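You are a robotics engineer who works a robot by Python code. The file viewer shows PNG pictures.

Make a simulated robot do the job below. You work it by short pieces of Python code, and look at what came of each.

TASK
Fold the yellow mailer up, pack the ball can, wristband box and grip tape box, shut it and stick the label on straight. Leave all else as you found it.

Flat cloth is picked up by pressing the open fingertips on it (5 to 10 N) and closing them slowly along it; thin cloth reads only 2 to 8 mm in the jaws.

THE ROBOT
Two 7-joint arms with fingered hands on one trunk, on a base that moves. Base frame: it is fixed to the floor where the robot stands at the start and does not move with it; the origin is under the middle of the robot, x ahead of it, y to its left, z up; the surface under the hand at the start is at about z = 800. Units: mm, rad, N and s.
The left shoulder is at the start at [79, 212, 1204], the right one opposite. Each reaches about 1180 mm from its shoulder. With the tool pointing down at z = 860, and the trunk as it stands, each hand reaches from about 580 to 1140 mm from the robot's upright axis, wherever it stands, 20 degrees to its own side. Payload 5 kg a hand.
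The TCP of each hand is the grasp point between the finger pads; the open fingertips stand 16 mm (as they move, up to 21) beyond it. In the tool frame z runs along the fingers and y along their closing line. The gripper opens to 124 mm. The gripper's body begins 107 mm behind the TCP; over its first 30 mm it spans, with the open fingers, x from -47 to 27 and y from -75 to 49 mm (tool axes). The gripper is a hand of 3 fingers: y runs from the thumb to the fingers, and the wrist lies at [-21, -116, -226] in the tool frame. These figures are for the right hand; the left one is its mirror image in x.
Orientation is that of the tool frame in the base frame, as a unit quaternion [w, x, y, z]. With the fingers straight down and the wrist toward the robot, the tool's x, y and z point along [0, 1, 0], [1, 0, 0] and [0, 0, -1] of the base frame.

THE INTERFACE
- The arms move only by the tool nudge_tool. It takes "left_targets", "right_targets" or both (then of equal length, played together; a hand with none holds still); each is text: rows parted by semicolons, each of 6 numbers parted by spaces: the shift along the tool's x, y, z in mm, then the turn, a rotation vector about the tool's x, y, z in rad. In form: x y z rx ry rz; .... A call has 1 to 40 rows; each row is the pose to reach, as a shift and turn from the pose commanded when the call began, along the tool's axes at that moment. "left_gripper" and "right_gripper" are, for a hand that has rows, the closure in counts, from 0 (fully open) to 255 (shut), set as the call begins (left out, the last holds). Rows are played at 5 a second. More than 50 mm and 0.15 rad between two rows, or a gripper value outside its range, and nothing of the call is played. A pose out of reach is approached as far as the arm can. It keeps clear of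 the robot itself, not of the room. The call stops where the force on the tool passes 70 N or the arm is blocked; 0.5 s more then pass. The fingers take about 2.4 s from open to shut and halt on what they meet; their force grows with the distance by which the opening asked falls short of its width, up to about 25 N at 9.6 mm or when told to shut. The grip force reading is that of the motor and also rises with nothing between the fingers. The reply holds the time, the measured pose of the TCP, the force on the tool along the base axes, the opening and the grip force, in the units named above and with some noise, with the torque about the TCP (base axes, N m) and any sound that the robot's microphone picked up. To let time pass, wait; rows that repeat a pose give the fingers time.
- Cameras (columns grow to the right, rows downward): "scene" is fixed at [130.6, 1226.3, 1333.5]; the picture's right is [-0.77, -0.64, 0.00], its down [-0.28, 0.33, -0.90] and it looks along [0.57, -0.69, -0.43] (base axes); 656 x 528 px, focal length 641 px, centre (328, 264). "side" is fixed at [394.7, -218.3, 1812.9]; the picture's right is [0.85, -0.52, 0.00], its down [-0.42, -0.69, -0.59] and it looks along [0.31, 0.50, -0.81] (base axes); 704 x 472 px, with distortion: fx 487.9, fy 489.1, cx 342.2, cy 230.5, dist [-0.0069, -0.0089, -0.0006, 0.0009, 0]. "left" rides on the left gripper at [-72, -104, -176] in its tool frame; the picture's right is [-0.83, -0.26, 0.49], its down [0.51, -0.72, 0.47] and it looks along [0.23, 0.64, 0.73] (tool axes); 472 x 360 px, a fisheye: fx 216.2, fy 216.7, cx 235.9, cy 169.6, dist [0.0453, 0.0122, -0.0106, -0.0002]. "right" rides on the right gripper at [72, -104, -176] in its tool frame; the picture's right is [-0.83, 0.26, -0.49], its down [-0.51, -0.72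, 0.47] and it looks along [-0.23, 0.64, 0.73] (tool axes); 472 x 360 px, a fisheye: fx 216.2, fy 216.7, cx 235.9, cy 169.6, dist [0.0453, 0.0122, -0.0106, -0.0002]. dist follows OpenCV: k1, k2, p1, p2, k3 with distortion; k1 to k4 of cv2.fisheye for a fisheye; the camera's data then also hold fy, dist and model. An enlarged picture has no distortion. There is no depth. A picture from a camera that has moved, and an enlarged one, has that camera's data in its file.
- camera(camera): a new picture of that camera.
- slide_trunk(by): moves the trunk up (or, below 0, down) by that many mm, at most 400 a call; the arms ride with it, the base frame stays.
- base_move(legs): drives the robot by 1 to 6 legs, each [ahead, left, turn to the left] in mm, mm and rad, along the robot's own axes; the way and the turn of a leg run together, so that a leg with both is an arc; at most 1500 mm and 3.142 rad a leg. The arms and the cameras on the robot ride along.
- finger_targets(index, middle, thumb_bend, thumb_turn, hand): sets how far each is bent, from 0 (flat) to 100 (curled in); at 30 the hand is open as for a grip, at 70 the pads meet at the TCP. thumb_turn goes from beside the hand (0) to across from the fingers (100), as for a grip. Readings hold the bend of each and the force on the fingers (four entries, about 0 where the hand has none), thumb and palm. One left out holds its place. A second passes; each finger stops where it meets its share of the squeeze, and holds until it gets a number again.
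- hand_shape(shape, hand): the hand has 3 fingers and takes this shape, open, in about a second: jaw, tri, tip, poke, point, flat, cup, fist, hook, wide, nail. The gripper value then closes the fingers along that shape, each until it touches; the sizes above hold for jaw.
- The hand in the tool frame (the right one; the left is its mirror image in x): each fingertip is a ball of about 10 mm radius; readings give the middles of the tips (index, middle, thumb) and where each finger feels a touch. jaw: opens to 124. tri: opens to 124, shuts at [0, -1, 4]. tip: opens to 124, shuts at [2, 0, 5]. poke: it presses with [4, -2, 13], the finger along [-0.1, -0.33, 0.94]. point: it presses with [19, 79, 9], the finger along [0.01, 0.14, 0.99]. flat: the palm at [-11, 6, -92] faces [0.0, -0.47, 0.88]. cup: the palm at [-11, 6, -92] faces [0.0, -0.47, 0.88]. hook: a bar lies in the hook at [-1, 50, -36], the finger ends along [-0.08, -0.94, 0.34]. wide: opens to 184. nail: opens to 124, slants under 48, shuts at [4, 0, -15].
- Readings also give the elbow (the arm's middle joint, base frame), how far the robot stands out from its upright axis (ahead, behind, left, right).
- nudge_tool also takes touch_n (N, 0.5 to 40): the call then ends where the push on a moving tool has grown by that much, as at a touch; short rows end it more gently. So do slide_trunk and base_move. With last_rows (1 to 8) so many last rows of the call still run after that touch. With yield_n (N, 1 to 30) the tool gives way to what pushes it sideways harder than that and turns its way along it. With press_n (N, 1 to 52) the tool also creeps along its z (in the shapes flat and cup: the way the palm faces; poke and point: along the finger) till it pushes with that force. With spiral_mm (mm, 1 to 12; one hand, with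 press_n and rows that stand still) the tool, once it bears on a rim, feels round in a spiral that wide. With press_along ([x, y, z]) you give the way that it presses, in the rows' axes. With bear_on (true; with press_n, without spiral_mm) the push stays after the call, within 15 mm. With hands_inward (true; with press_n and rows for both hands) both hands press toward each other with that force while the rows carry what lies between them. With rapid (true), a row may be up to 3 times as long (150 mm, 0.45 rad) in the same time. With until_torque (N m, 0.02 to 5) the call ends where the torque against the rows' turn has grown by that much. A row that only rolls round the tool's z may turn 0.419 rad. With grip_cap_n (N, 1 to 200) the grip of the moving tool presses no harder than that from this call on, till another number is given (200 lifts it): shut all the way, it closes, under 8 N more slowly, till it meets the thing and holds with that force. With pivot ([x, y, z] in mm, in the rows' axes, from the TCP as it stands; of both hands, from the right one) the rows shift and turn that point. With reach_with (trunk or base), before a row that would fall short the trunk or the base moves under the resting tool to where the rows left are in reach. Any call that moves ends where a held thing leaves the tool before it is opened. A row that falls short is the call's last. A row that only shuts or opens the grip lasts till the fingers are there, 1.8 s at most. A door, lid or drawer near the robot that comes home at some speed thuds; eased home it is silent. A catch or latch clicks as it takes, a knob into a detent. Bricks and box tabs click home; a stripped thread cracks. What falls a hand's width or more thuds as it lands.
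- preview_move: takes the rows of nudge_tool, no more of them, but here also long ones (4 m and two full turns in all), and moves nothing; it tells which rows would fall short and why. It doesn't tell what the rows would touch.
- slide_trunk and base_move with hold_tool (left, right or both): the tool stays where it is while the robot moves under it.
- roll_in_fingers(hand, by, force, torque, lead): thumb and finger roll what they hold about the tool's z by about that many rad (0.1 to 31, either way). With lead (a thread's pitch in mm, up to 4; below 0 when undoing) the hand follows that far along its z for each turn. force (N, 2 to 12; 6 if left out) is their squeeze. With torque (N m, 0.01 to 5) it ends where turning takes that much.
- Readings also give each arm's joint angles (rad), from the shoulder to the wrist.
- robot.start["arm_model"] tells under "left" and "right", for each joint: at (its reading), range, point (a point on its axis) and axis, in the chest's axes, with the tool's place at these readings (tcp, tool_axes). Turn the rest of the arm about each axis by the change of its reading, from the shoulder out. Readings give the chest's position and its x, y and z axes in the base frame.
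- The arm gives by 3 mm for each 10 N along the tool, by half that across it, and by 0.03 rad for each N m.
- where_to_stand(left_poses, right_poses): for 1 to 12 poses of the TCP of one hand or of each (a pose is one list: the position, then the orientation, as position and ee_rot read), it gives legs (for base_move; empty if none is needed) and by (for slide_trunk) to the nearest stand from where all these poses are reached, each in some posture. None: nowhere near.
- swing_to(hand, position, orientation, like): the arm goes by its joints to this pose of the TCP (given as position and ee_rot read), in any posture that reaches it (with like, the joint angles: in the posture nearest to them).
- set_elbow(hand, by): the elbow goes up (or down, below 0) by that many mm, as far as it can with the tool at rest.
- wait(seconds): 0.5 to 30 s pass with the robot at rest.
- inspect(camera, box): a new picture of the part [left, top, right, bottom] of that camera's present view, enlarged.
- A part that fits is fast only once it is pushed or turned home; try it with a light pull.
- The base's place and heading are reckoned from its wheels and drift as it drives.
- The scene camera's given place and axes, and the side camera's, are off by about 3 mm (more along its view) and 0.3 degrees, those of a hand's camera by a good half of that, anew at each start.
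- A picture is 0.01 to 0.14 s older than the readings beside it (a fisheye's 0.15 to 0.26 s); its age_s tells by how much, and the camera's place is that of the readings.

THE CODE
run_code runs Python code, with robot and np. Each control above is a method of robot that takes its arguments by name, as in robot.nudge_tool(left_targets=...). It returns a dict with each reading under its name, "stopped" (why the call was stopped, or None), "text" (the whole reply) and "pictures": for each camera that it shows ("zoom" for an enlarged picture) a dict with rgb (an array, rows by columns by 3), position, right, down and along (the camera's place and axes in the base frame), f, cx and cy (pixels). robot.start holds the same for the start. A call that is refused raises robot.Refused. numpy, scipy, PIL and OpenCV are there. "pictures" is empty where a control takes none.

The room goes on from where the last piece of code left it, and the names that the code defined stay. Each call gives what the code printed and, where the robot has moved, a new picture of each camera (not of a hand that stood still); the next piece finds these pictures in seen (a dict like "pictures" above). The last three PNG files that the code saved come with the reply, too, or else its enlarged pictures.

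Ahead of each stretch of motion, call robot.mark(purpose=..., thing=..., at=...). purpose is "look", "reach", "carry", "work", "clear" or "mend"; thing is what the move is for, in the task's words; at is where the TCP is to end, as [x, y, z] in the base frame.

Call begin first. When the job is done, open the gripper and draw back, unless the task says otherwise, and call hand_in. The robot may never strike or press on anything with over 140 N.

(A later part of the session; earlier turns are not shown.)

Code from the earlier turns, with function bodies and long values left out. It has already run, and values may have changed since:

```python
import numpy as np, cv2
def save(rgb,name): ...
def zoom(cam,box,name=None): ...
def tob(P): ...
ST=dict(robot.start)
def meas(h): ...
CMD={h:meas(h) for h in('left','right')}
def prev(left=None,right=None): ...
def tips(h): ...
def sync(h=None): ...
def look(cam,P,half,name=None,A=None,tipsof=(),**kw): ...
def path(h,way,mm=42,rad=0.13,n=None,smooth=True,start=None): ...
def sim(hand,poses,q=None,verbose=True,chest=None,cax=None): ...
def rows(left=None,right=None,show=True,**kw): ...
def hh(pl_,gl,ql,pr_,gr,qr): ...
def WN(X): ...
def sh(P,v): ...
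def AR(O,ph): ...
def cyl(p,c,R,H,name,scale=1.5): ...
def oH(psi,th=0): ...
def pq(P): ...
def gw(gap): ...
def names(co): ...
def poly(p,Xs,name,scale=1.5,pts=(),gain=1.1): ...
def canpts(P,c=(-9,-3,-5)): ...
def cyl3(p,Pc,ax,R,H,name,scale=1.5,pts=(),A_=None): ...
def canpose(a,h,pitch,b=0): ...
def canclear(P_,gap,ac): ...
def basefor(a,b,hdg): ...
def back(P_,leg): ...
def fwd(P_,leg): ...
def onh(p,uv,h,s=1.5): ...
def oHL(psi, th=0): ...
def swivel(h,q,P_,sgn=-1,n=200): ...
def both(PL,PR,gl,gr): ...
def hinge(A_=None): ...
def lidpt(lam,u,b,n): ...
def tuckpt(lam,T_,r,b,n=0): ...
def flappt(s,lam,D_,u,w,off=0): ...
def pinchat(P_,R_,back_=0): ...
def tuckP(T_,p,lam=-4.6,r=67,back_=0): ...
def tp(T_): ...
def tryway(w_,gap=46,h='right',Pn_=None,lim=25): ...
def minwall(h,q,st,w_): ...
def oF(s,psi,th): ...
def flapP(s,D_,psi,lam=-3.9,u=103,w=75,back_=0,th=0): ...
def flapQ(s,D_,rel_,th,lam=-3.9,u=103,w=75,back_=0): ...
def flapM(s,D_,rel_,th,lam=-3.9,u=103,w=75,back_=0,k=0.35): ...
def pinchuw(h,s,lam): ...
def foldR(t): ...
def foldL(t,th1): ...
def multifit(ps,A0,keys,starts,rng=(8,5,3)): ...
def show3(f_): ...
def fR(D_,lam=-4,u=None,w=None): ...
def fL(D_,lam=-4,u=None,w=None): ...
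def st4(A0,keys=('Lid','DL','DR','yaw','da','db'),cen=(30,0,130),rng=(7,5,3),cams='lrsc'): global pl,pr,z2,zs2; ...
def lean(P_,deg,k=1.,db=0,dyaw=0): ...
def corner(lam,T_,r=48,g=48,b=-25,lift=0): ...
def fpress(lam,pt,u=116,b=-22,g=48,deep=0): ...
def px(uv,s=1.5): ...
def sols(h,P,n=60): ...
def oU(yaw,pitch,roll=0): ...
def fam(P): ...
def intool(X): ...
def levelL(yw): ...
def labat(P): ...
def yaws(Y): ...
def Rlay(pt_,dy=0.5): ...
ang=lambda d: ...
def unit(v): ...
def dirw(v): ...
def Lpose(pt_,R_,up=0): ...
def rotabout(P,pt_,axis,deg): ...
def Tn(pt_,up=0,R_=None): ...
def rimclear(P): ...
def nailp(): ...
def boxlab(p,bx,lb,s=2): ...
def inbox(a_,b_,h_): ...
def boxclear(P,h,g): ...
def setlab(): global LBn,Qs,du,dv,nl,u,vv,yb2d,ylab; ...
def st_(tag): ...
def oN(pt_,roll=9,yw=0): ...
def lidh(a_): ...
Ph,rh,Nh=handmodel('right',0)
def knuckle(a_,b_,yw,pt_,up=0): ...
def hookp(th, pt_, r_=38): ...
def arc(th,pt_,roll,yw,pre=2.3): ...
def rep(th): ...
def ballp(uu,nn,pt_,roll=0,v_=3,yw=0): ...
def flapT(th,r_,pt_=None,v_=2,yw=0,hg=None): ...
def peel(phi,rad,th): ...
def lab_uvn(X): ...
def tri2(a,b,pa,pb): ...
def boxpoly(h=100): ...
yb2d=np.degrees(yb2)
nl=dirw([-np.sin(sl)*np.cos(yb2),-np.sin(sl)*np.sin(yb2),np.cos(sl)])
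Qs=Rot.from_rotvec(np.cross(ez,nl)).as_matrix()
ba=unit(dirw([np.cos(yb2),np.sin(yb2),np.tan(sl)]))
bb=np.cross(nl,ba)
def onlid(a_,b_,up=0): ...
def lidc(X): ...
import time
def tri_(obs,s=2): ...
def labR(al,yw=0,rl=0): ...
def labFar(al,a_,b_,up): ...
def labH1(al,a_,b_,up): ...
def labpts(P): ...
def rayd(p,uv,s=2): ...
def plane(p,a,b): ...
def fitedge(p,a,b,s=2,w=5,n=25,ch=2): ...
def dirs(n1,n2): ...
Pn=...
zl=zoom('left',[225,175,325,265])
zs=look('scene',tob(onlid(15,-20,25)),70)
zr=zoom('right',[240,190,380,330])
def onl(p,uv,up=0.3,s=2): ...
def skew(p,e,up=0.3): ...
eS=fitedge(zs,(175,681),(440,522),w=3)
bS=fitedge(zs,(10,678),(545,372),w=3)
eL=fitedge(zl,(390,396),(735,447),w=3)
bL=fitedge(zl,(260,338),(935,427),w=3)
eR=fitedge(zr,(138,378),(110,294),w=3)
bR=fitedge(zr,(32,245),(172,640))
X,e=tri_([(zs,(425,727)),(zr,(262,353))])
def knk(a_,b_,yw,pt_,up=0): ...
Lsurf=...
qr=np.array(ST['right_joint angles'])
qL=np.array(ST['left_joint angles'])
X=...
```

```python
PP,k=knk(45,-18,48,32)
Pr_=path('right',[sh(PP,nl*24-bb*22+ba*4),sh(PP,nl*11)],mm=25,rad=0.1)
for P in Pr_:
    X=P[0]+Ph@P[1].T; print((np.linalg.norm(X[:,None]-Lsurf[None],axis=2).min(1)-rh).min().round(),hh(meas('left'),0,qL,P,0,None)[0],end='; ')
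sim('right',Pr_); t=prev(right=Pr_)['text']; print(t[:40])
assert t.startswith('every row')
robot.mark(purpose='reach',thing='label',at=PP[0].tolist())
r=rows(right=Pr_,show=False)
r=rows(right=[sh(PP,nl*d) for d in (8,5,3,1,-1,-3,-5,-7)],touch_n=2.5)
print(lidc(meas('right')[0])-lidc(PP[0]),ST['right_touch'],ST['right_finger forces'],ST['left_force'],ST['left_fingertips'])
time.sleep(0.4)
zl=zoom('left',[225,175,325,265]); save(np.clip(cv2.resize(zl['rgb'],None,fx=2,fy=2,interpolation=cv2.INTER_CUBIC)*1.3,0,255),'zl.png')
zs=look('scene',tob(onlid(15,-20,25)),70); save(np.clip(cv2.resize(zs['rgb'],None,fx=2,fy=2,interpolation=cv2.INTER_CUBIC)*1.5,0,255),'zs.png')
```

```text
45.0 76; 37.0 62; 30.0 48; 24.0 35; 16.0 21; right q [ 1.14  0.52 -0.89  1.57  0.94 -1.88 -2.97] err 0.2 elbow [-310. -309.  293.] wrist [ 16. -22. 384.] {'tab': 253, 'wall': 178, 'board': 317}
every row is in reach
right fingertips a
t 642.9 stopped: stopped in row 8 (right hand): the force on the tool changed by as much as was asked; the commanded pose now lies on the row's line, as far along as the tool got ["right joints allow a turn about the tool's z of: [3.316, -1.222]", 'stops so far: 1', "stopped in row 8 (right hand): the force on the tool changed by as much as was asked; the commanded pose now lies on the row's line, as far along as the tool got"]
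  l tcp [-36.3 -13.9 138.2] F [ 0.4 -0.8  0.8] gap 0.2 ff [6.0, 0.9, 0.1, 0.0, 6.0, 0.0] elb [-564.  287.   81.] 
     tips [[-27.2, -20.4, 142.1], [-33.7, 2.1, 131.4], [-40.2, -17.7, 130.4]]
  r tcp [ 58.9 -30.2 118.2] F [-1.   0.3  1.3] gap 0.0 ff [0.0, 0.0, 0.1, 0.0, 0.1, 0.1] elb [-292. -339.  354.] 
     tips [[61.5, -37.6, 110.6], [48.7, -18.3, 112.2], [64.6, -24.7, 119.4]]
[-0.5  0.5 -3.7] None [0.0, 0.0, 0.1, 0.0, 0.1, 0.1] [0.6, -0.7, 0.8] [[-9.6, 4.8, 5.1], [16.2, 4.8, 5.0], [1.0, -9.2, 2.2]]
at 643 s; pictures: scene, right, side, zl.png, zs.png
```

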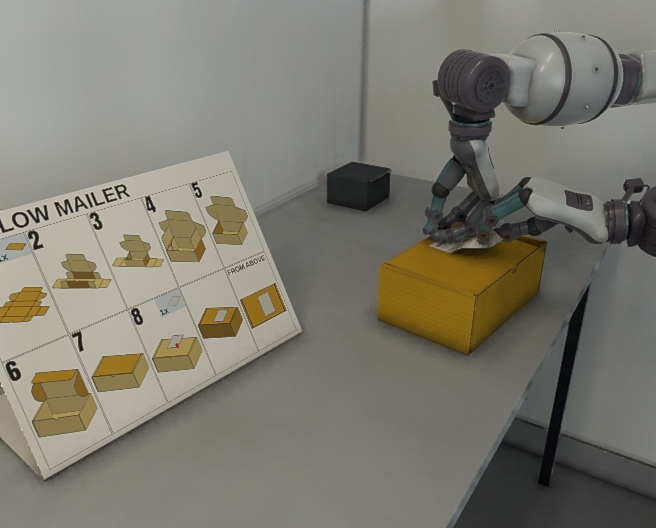

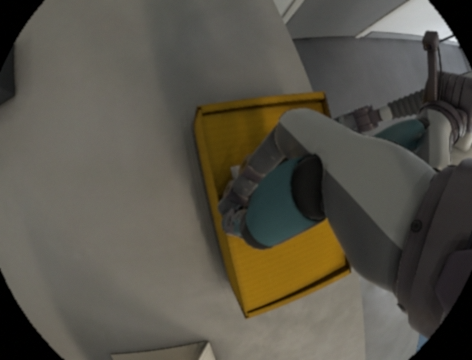

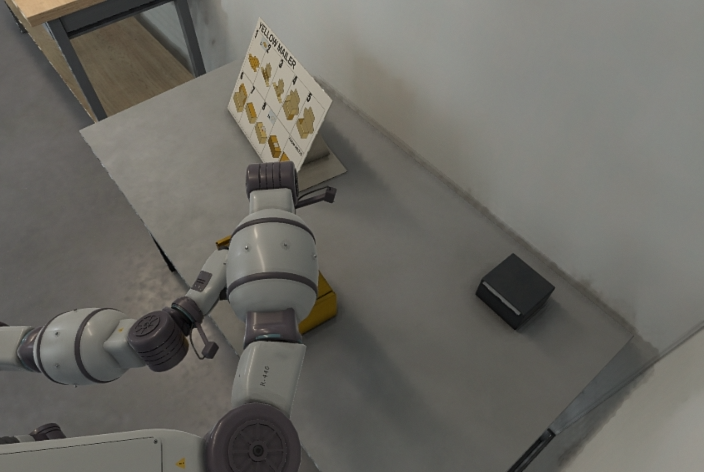

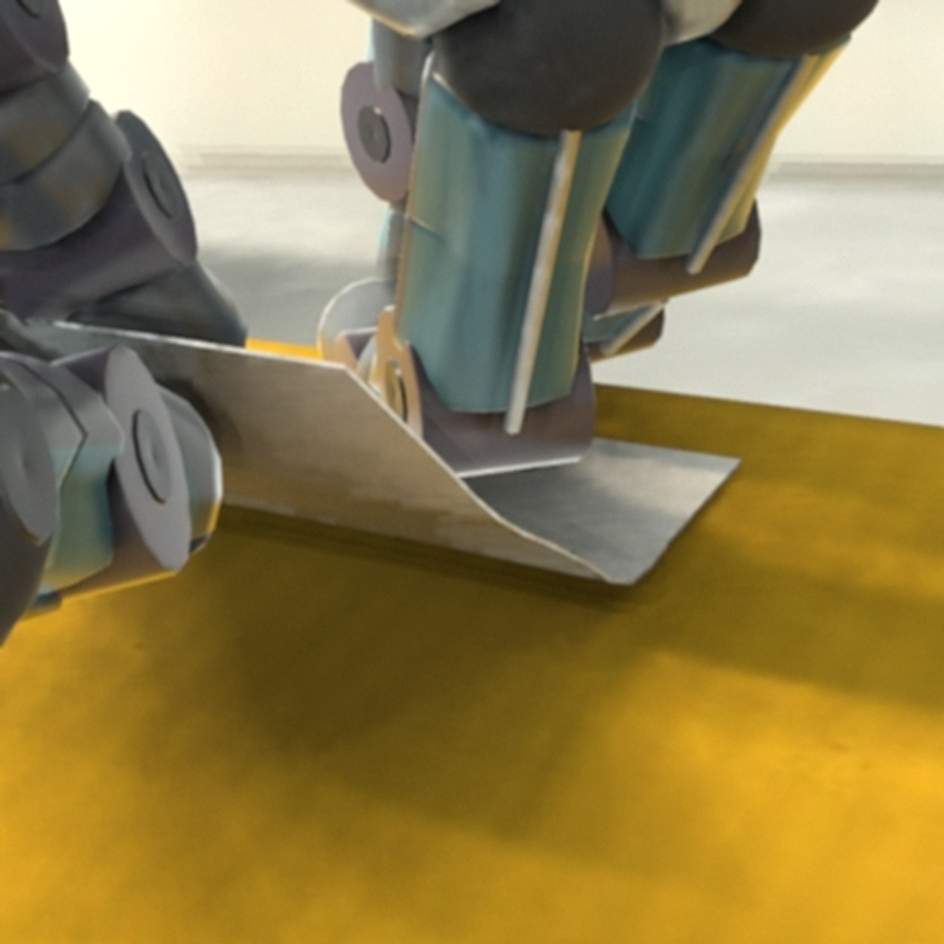

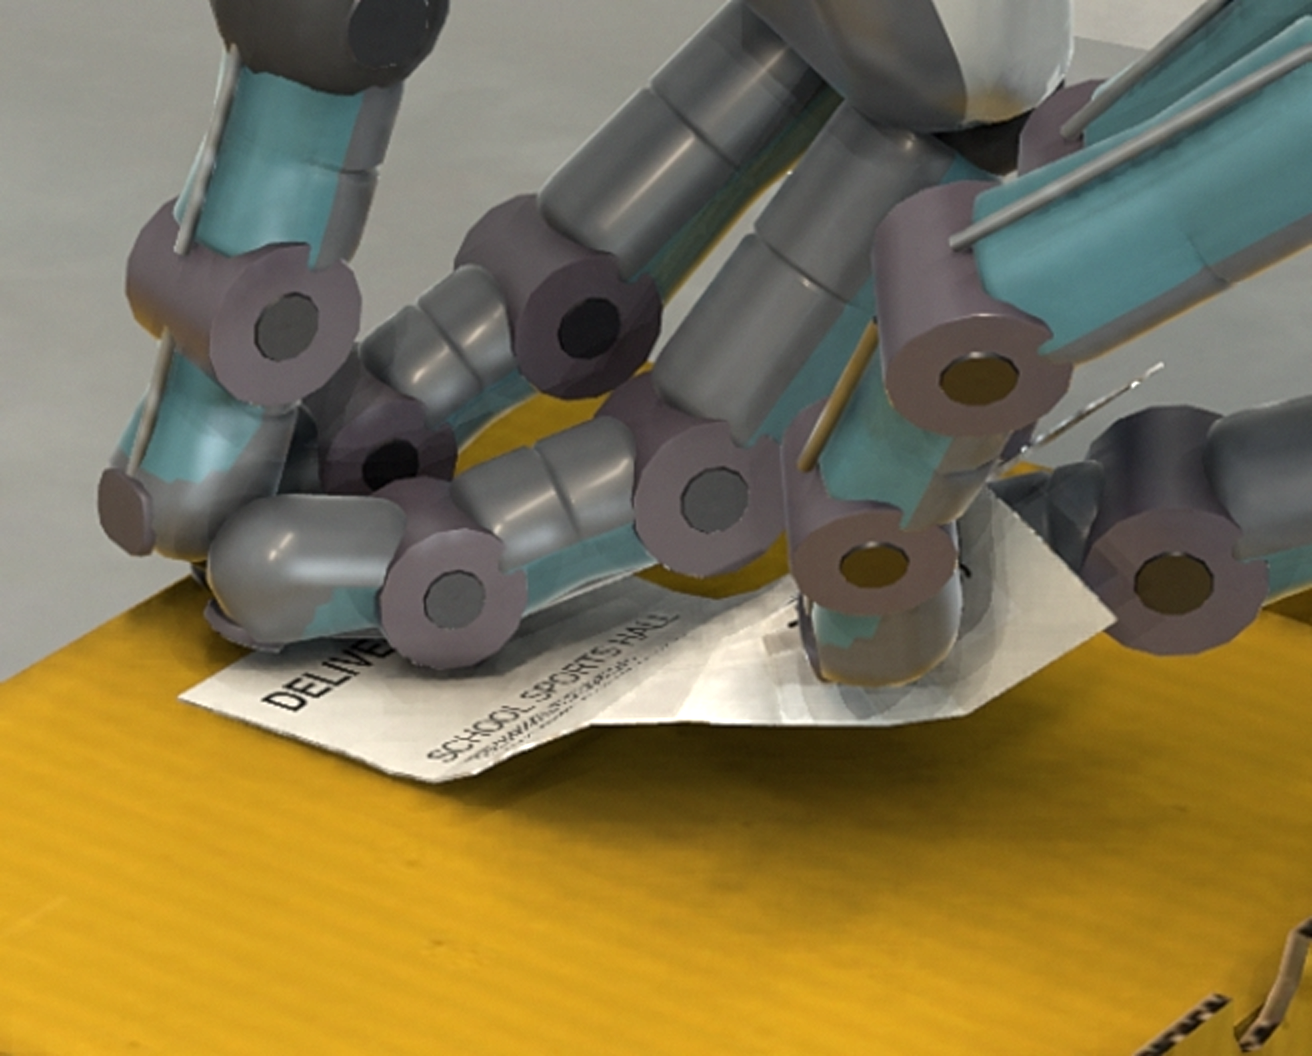

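```python
print('FL',lidc(onl(zs,(177,697))),'FR',lidc(onl(zl,(741,459))))
eS=fitedge(zs,(187,701),(375,768),w=3); d=onl(zs,eS[0])-onl(zs,eS[1]); print('left edge',np.degrees(np.arctan2(d@bb,d@ba)).round(2),eS[2])
eL=fitedge(zl,(610,440),(735,458),w=3); bL=fitedge(zl,(600,384),(935,427),w=3); print('left cam',skew(zl,eL),skew(zl,bL,-1),eL[2],bL[2])
print(lidc(onl(zs,(432,782))),lidc(onl(zl,(630,585))))
```

```text
FL [60.  19.8  0.3] FR [ 59.2 -56.2   0.3]
left edge 3.04 0.15
left cam 0.57 1.03 0.04 0.03
[23.  17.9  0.3] [ 22.8 -55.6   0.3]
at 643 s; pictures: none, as the robot has not moved
```

```python
sync('right'); P=CMD['right']
robot.mark(purpose='work',thing='label',at=P[0].tolist())
r=rows(right=[P]*5,press_n=10,press_along=(P[1].T@(-nl)).round(4).tolist(),bear_on=True)
print(ST['right_touch'],ST['right_finger forces'],ST['left_force'],ST['left_fingertips'])
time.sleep(0.4)
zl=zoom('left',[225,175,325,265]); save(np.clip(cv2.resize(zl['rgb'],None,fx=2,fy=2,interpolation=cv2.INTER_CUBIC)*1.3,0,255),'zl.png')
zs=look('scene',tob(onlid(15,-20,25)),70); save(np.clip(cv2.resize(zs['rgb'],None,fx=2,fy=2,interpolation=cv2.INTER_CUBIC)*1.5,0,255),'zs.png')
```

```text
t 644.1 stopped: None ["right joints allow a turn about the tool's z of: [3.316, -1.222]", 'stops so far: 1']
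  l tcp [-36.5 -13.2 138.1] F [ 0.7 -0.6 -0.1] gap 0.2 ff [6.0, 0.8, 0.1, 0.0, 6.1, 0.0] elb [-564.  287.   81.] 
     tips [[-27.4, -19.6, 142.0], [-34.0, 2.9, 131.3], [-40.5, -16.9, 130.3]]
  r tcp [ 58.3 -30.1 118.2] F [-0.  -1.3 10.1] gap 0.0 ff [0.1, 3.7, 0.0, 0.1, 0.0, 0.0] elb [-290. -342.  358.] 
     tips [[61.8, -37.5, 112.5], [48.7, -17.4, 114.3], [64.1, -24.5, 119.4]]
[None, [-16.5, 25.6, 1.5], None] [0.1, 3.7, 0.0, 0.1, 0.0, 0.0] [0.8, -0.4, -0.1] [[-9.6, 4.8, 5.1], [16.2, 4.8, 5.0], [1.0, -9.2, 2.2]]
at 644 s; pictures: scene, side, zl.png, zs.png
```

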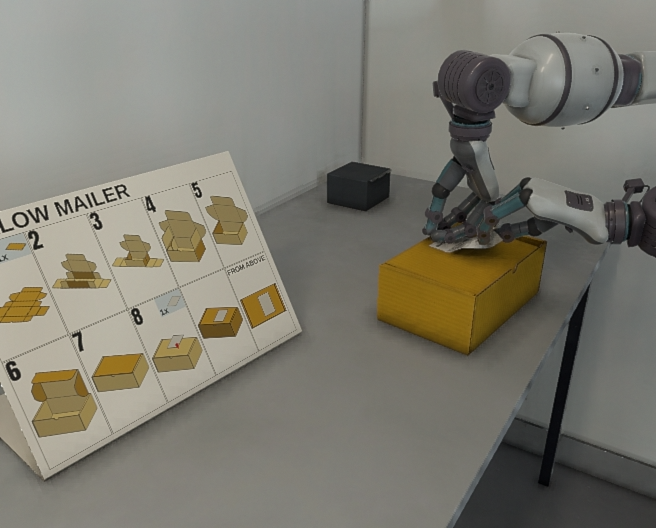

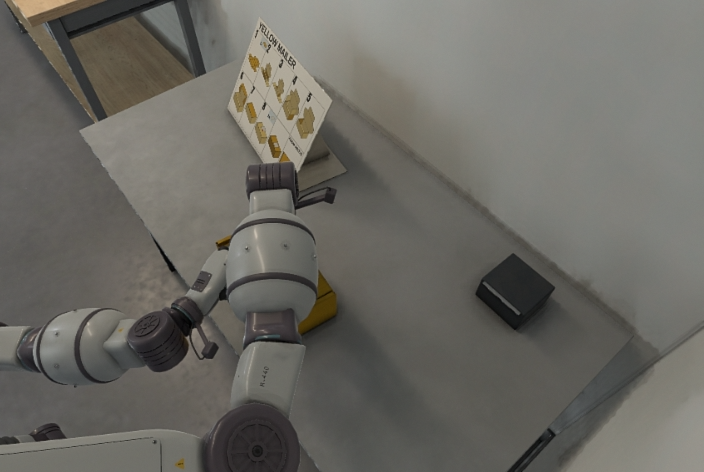

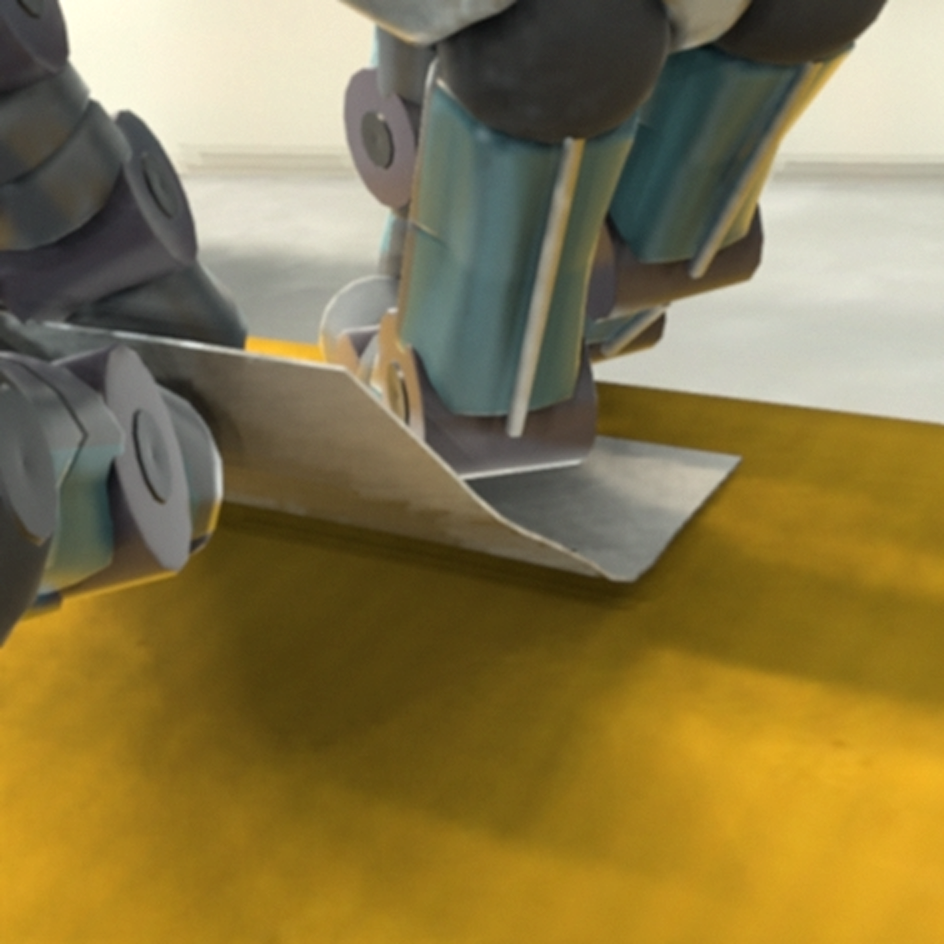

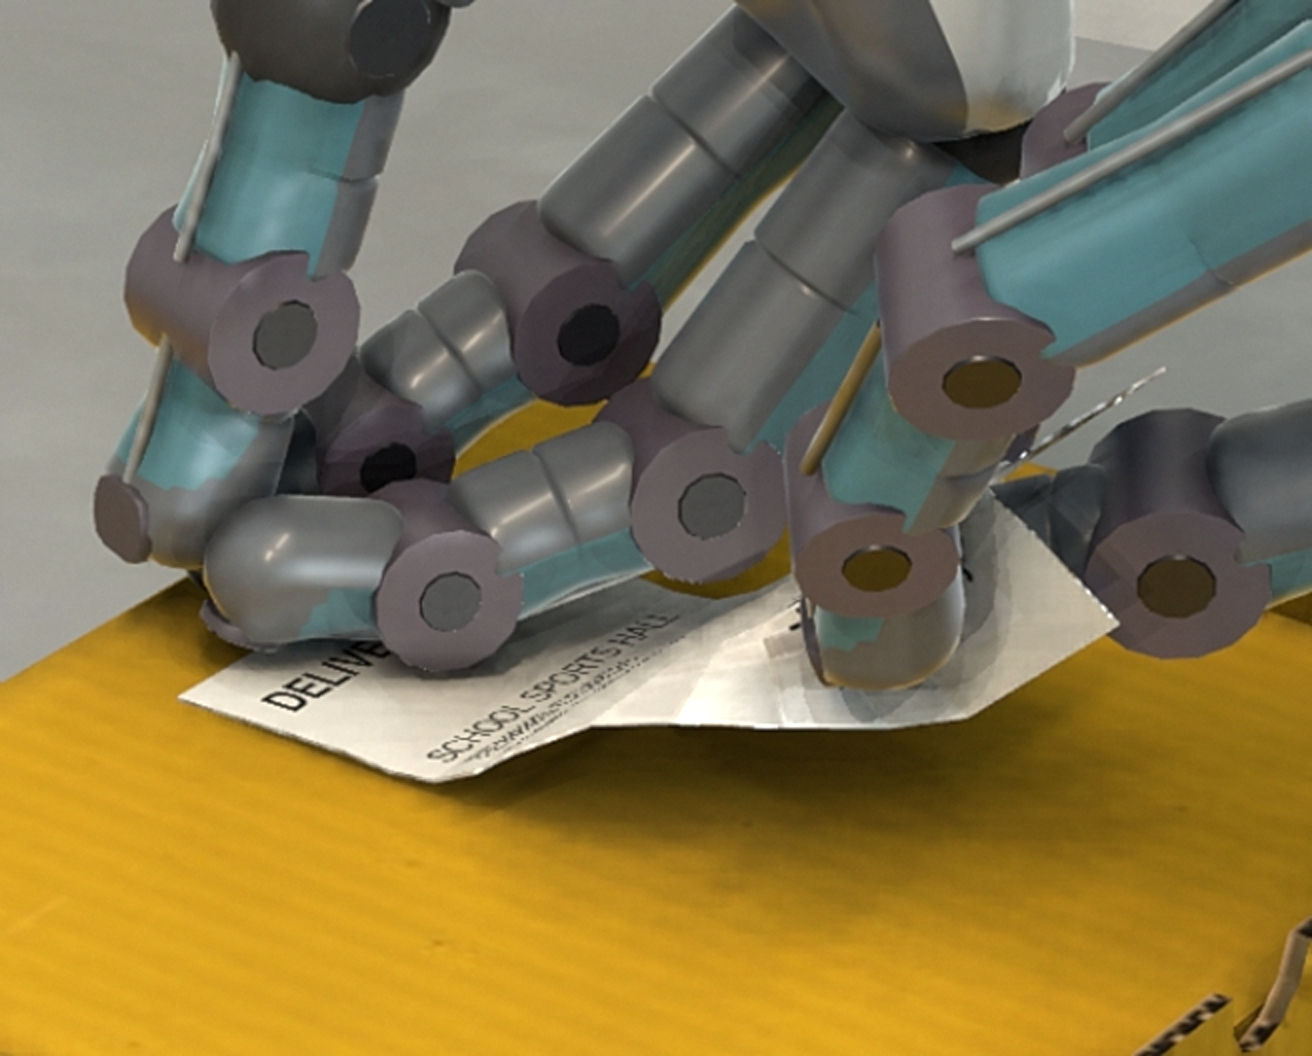

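```python
P=CMD['left']
robot.mark(purpose='clear',thing='label',at=P[0].tolist())
r=rows(left=[P]*4,left_gripper=gw(38))
print(ST['left_fingertips'],ST['left_touch'],ST['left_finger forces'],ST['right_force'])
time.sleep(0.4)
zl=zoom('left',[215,165,335,275]); save(np.clip(cv2.resize(zl['rgb'],None,fx=2,fy=2,interpolation=cv2.INTER_CUBIC)*1.3,0,255),'zl.png')
zs=look('scene',tob(onlid(0,-20,25)),80); save(np.clip(cv2.resize(zs['rgb'],None,fx=2,fy=2,interpolation=cv2.INTER_CUBIC)*1.5,0,255),'zs.png')
```

```text
t 647.3 stopped: None ["left joints allow a turn about the tool's z of: [3.665, -0.698]", 'stops so far: 1']
  l tcp [-35.3 -14.6 138.9] F [0.6 0.1 0.2] gap 38.0 ff [0.1, 0.0, 0.0, 0.1, 1.1, 0.1] elb [-563.  287.   81.] 
     tips [[-11.8, -8.7, 158.5], [-18.8, 12.7, 148.0], [-50.7, -29.6, 116.1]]
  r tcp [ 58.3 -30.2 117.9] F [-3.4 -1.2  9.6] gap 0.0 ff [0.0, 1.9, 0.0, 0.0, 0.0, 0.0] elb [-290. -342.  358.] 
     tips [[61.5, -37.9, 112.9], [49.3, -17.5, 113.0], [64.6, -24.4, 119.6]]
[[-9.0, 29.4, 5.4], [15.8, 28.7, 4.9], [0.3, -31.1, 3.7]] [None, None, [-4.2, -24.4, 8.1]] [0.1, 0.0, 0.0, 0.1, 1.1, 0.1] [-3.0, -1.9, 9.6]
at 647 s; pictures: scene, left, side, zl.png, zs.png
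```

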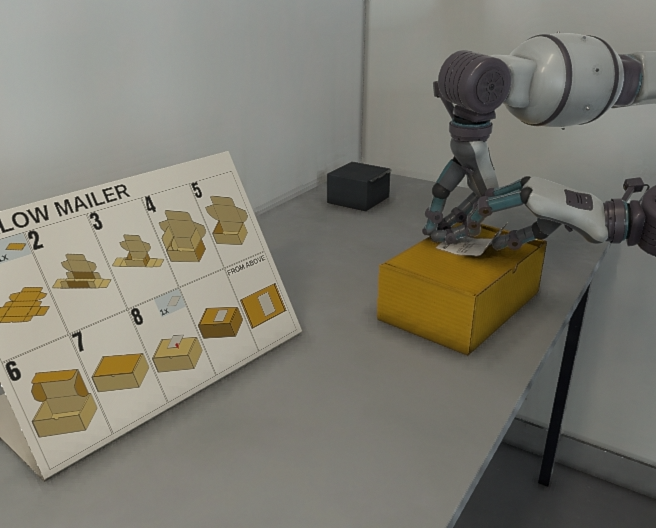

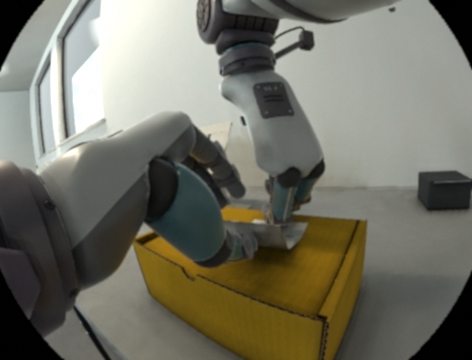

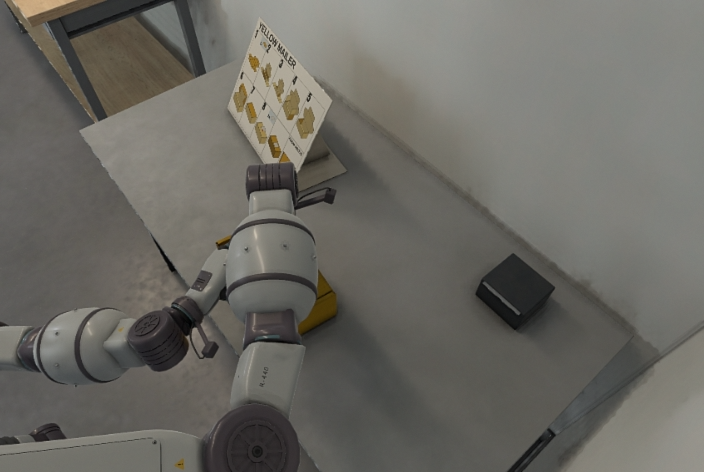

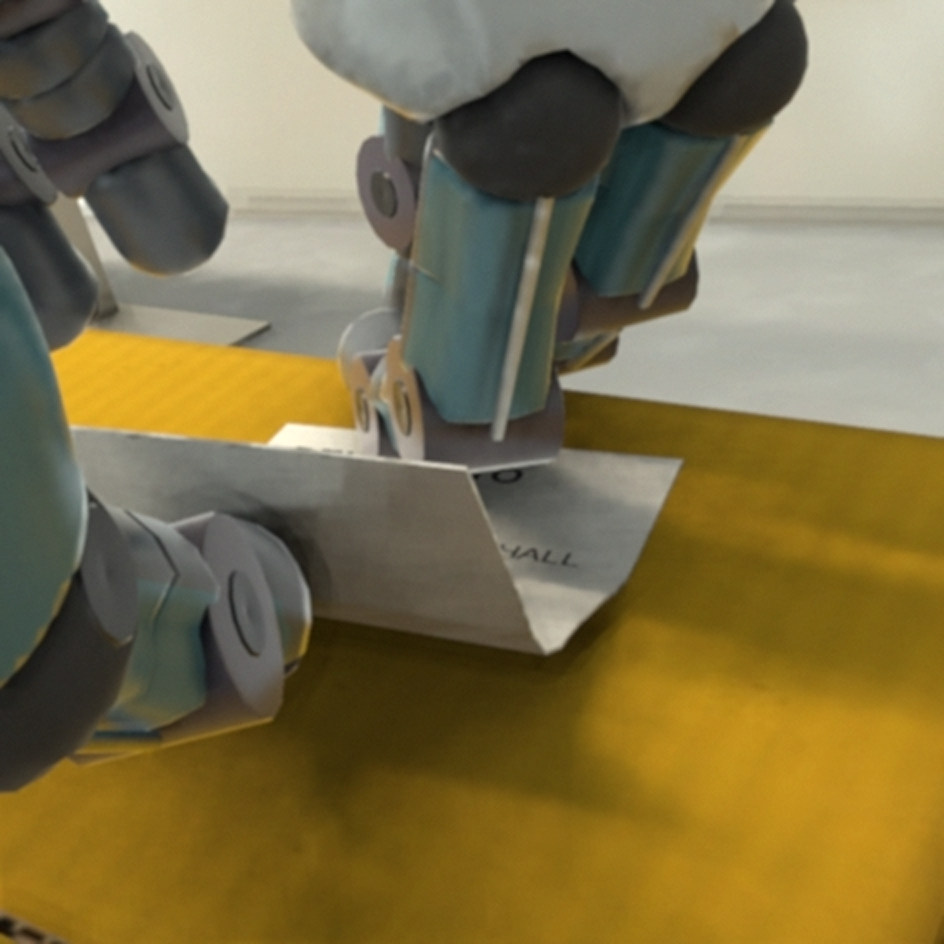

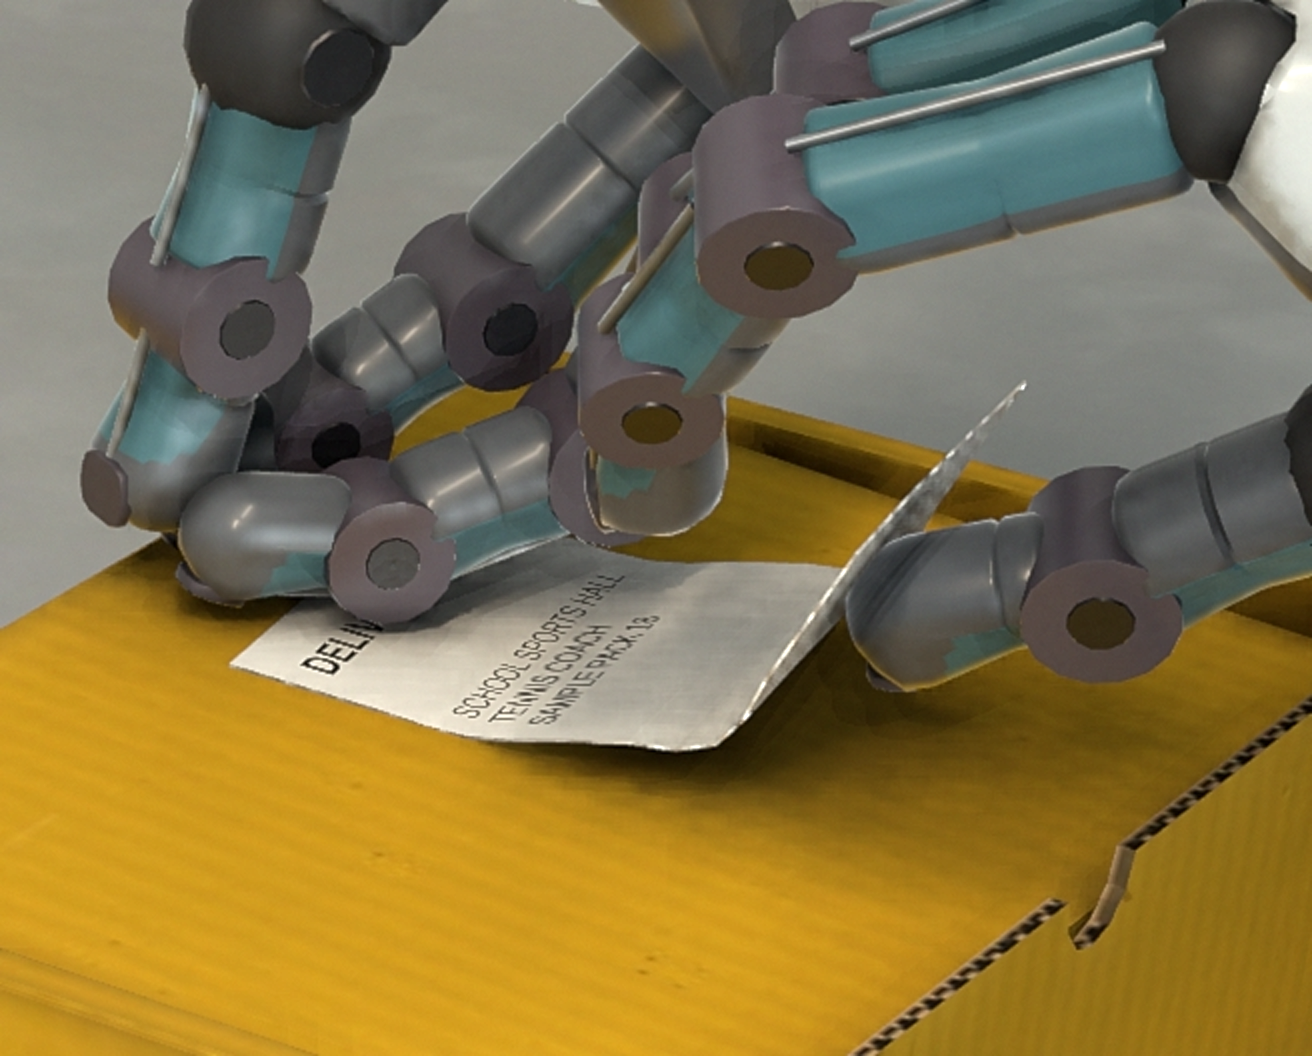

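```python
print('FL scene',lidc(onl(zs,(230,665))),'FL left',lidc(onl(zl,(286,424))),'FR left',lidc(onl(zl,(683,459))))
X,e=tri_([(zs,(230,665)),(zl,(286,424))]); print('FL',lidc(X),e)
X,e=tri_([(zs,(1024,382)),(zl,(468,466))]); print('NR',lidc(X),e)
X,e=tri_([(zs,(835,568)),(zl,(545,655))]); print('H1R',lidc(X),e)
eS=fitedge(zs,(240,669),(440,731),w=3); d=onl(zs,eS[0])-onl(zs,eS[1]); print('left edge',np.degrees(np.arctan2(d@bb,d@ba)).round(2),eS[2])
e1=fitedge(zl,(292,425),(345,429),w=3); e2=fitedge(zl,(575,450),(678,459),w=3); b1=fitedge(zl,(95,330),(330,359),w=3); b2=fitedge(zl,(570,391),(935,437),w=3)
print('left cam far edge',skew(zl,((e1[0]+e1[1])/2,(e2[0]+e2[1])/2)),'back edge',skew(zl,((b1[0]+b1[1])/2,(b2[0]+b2[1])/2),-1))
zb=zoom('scene',[370,215,555,364]); poly(zb,[boxpoly(),boxpoly(0)],'zb2.png',scale=2,gain=1.4)
r=robot.wait(seconds=0.5) if False else None
print(ST['left_force'],ST['right_force'],ST['right_finger forces'],ST['right_fingertips'])
```

```text
FL scene [47.3 18.5  0.3] FL left [47.3 18.3  0.3] FR left [ 57.8 -56.    0.3]
FL [47.4 18.3  0.2] [[0.0, 0.0], [-0.0, 0.0]]
NR [-31.4 -68.7  43.9] [[1.0, 2.0], [1.0, -2.0]]
H1R [ -9.9 -63.5   6.9] [[3.0, 6.0], [2.0, -8.0]]
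left edge 5.87 0.11
left cam far edge 7.62 back edge 0.17
[0.6, 0.2, 0.2] [-3.0, -1.9, 9.6] [0.0, 1.9, 0.0, 0.0, 0.0, 0.0] [[8.0, 4.5, 3.4], [-15.7, 2.6, 3.4], [-1.1, -8.0, 3.3]]
at 647 s; pictures: zb2.png
```

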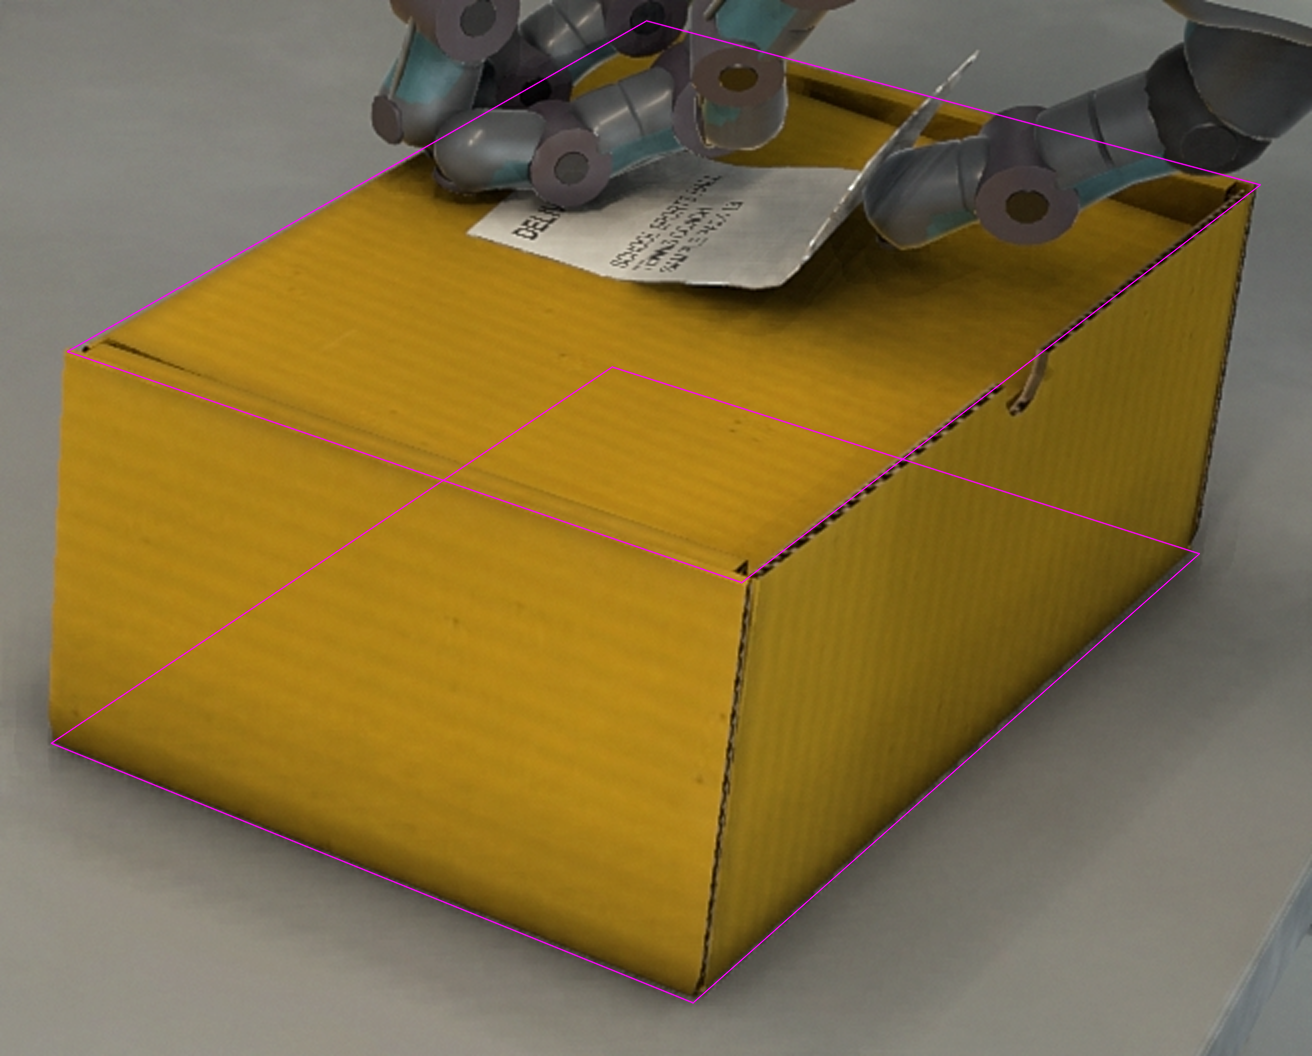

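```python
def labcheck(names=('zl.png','zs.png'),box=[215,165,335,275],c=(0,-20,25),half=80):
    global zl,zs
    time.sleep(0.4)
    zl=zoom('left',box); save(np.clip(cv2.resize(zl['rgb'],None,fx=2,fy=2,interpolation=cv2.INTER_CUBIC)*1.3,0,255),names[0])
    zs=look('scene',tob(onlid(*c)),half); save(np.clip(cv2.resize(zs['rgb'],None,fx=2,fy=2,interpolation=cv2.INTER_CUBIC)*1.5,0,255),names[1])
    FL_=np.array(ST['left_force']); FR_=np.array(ST['right_force'])
    print('L a,b,n',np.round([FL_@ba,FL_@bb,FL_@nl],1),'R',np.round([FR_@ba,FR_@bb,FR_@nl],1),'thumb ff',ST['left_finger forces'][4],ST['left_touch'],'thumb',lidc(tips('left')[2]),'R ff',ST['right_finger forces'][:2])
P=CMD['left']
Pn=[sh(P,bb*d+ba*d*0.3) for d in (2,4,6,8,9)]
robot.mark(purpose='mend',thing='label',at=Pn[-1][0].tolist())
r=rows(left=Pn+[Pn[-1]],show=False); labcheck()
```

```text
L a,b,n [-0.3  0.1  0.2] R [-1.2 -1.3 10. ] thumb ff 0.9 [None, None, [-3.8, -25.7, 10.0]] thumb [-31.3 -23.1  19.7] R ff [0.0, 1.9]
at 649 s; pictures: scene, left, side, zl.png, zs.png
```

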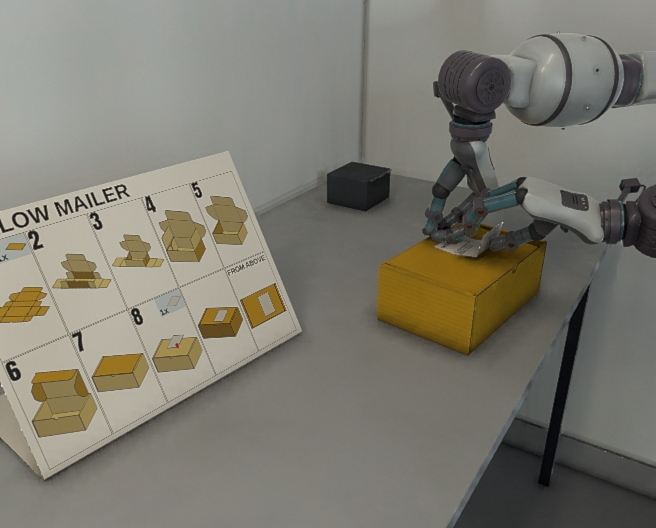

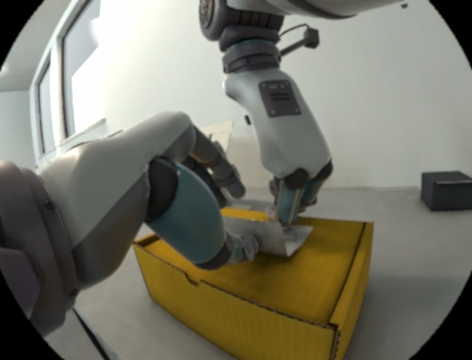

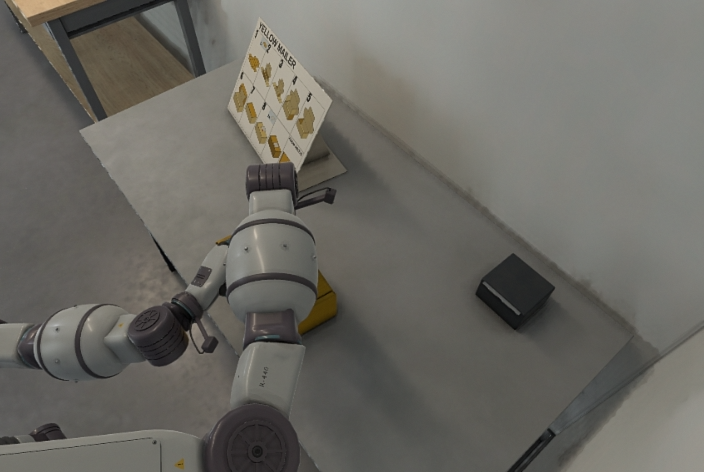

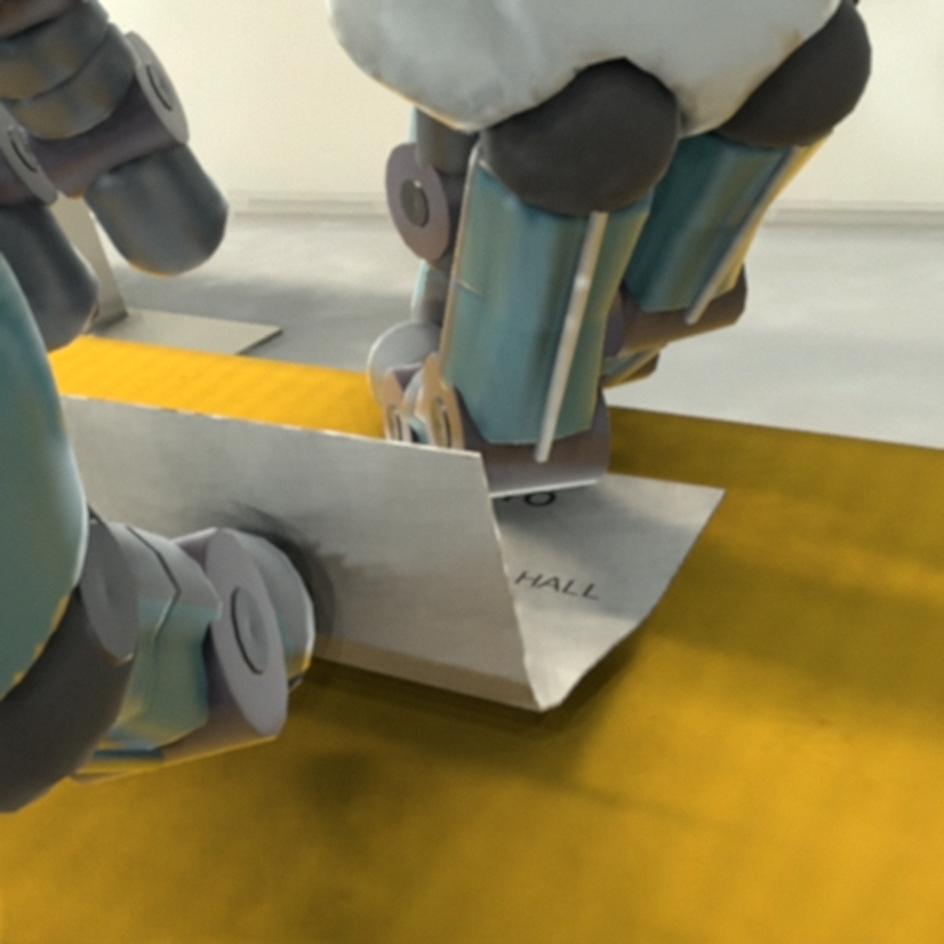

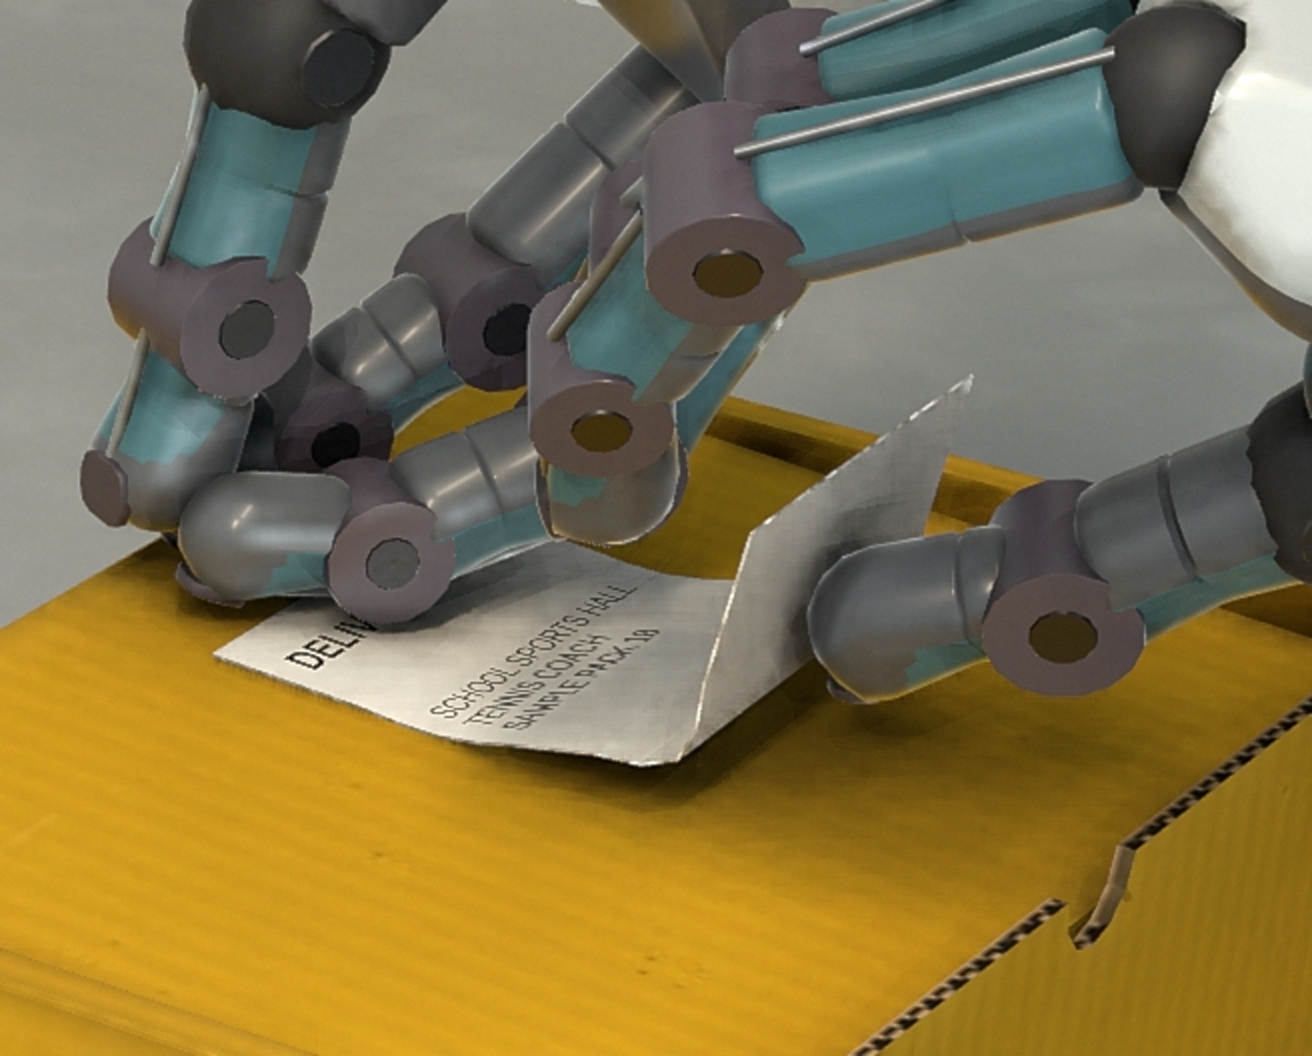

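```python
print('FL scene',lidc(onl(zs,(212,656))),'FR left',lidc(onl(zl,(725,490))))
X,e=tri_([(zs,(972,376)),(zl,(480,454))]); print('NR',lidc(X),e)
def edgeang(p,a,b):
    e=fitedge(p,a,b,w=3); d=onl(p,e[0])-onl(p,e[1]); return round(float((np.degrees(np.arctan2(d@bb,d@ba))+45)%90-45),2),e[2]
print('left edge',edgeang(zs,(222,661),(410,726)),'far edge (scene)',edgeang(zs,(220,651),(280,609)))
e2=fitedge(zl,(615,475),(720,489),w=3); b1=fitedge(zl,(95,337),(360,371),w=3); b2=fitedge(zl,(620,408),(935,447),w=3)
print('left cam far edge',skew(zl,e2),'back edge',skew(zl,((b1[0]+b1[1])/2,(b2[0]+b2[1])/2),-1), 'right edge',edgeang(zl,(720,497),(660,595)))
pm,Rm=meas('right'); print('hub contact',lidc(pm+Rm@np.array([-16.5,25.6,1.5])),[lidc(t) for t in tips('right')])
```

```text
FL scene [50.9 17.8  0.3] FR left [ 54.9 -56.6   0.3]
NR [-26.4 -61.   45.7] [[1.0, 2.0], [1.0, -2.0]]
left edge (0.19, 0.22) far edge (scene) (0.97, 0.09)
left cam far edge 2.56 back edge 0.45 right edge (3.42, 0.05)
hub contact [ 46.7 -12.4   1.4] [array([ 77.5, -14.7,  11.1]), array([60.9,  2.3, 12.1]), array([77.7, -0.8, 17.9])]
at 649 s; pictures: none, as the robot has not moved
```

```python
P=CMD['left']
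Pn=[sh(P,(bb*3.4-ba*6-nl*1)*t) for t in (.25,.5,.75,1)]
print(boxclear(Pn[-1],'left',38))
robot.mark(purpose='mend',thing='label',at=Pn[-1][0].tolist())
r=rows(left=Pn+[Pn[-1]],show=False); labcheck()
```

```text
(5, 'thumb', [-37.0, -18.0, 116.0], 105)
L a,b,n [ 0.4 -2.8  0.4] R [-1.8 -1.2  9.1] thumb ff 0.4 [None, None, [-6.9, -24.8, 7.5]] thumb [-37.4 -23.1  20.3] R ff [0.1, 2.1]
at 650 s; pictures: scene, left, side, zl.png, zs.png
```

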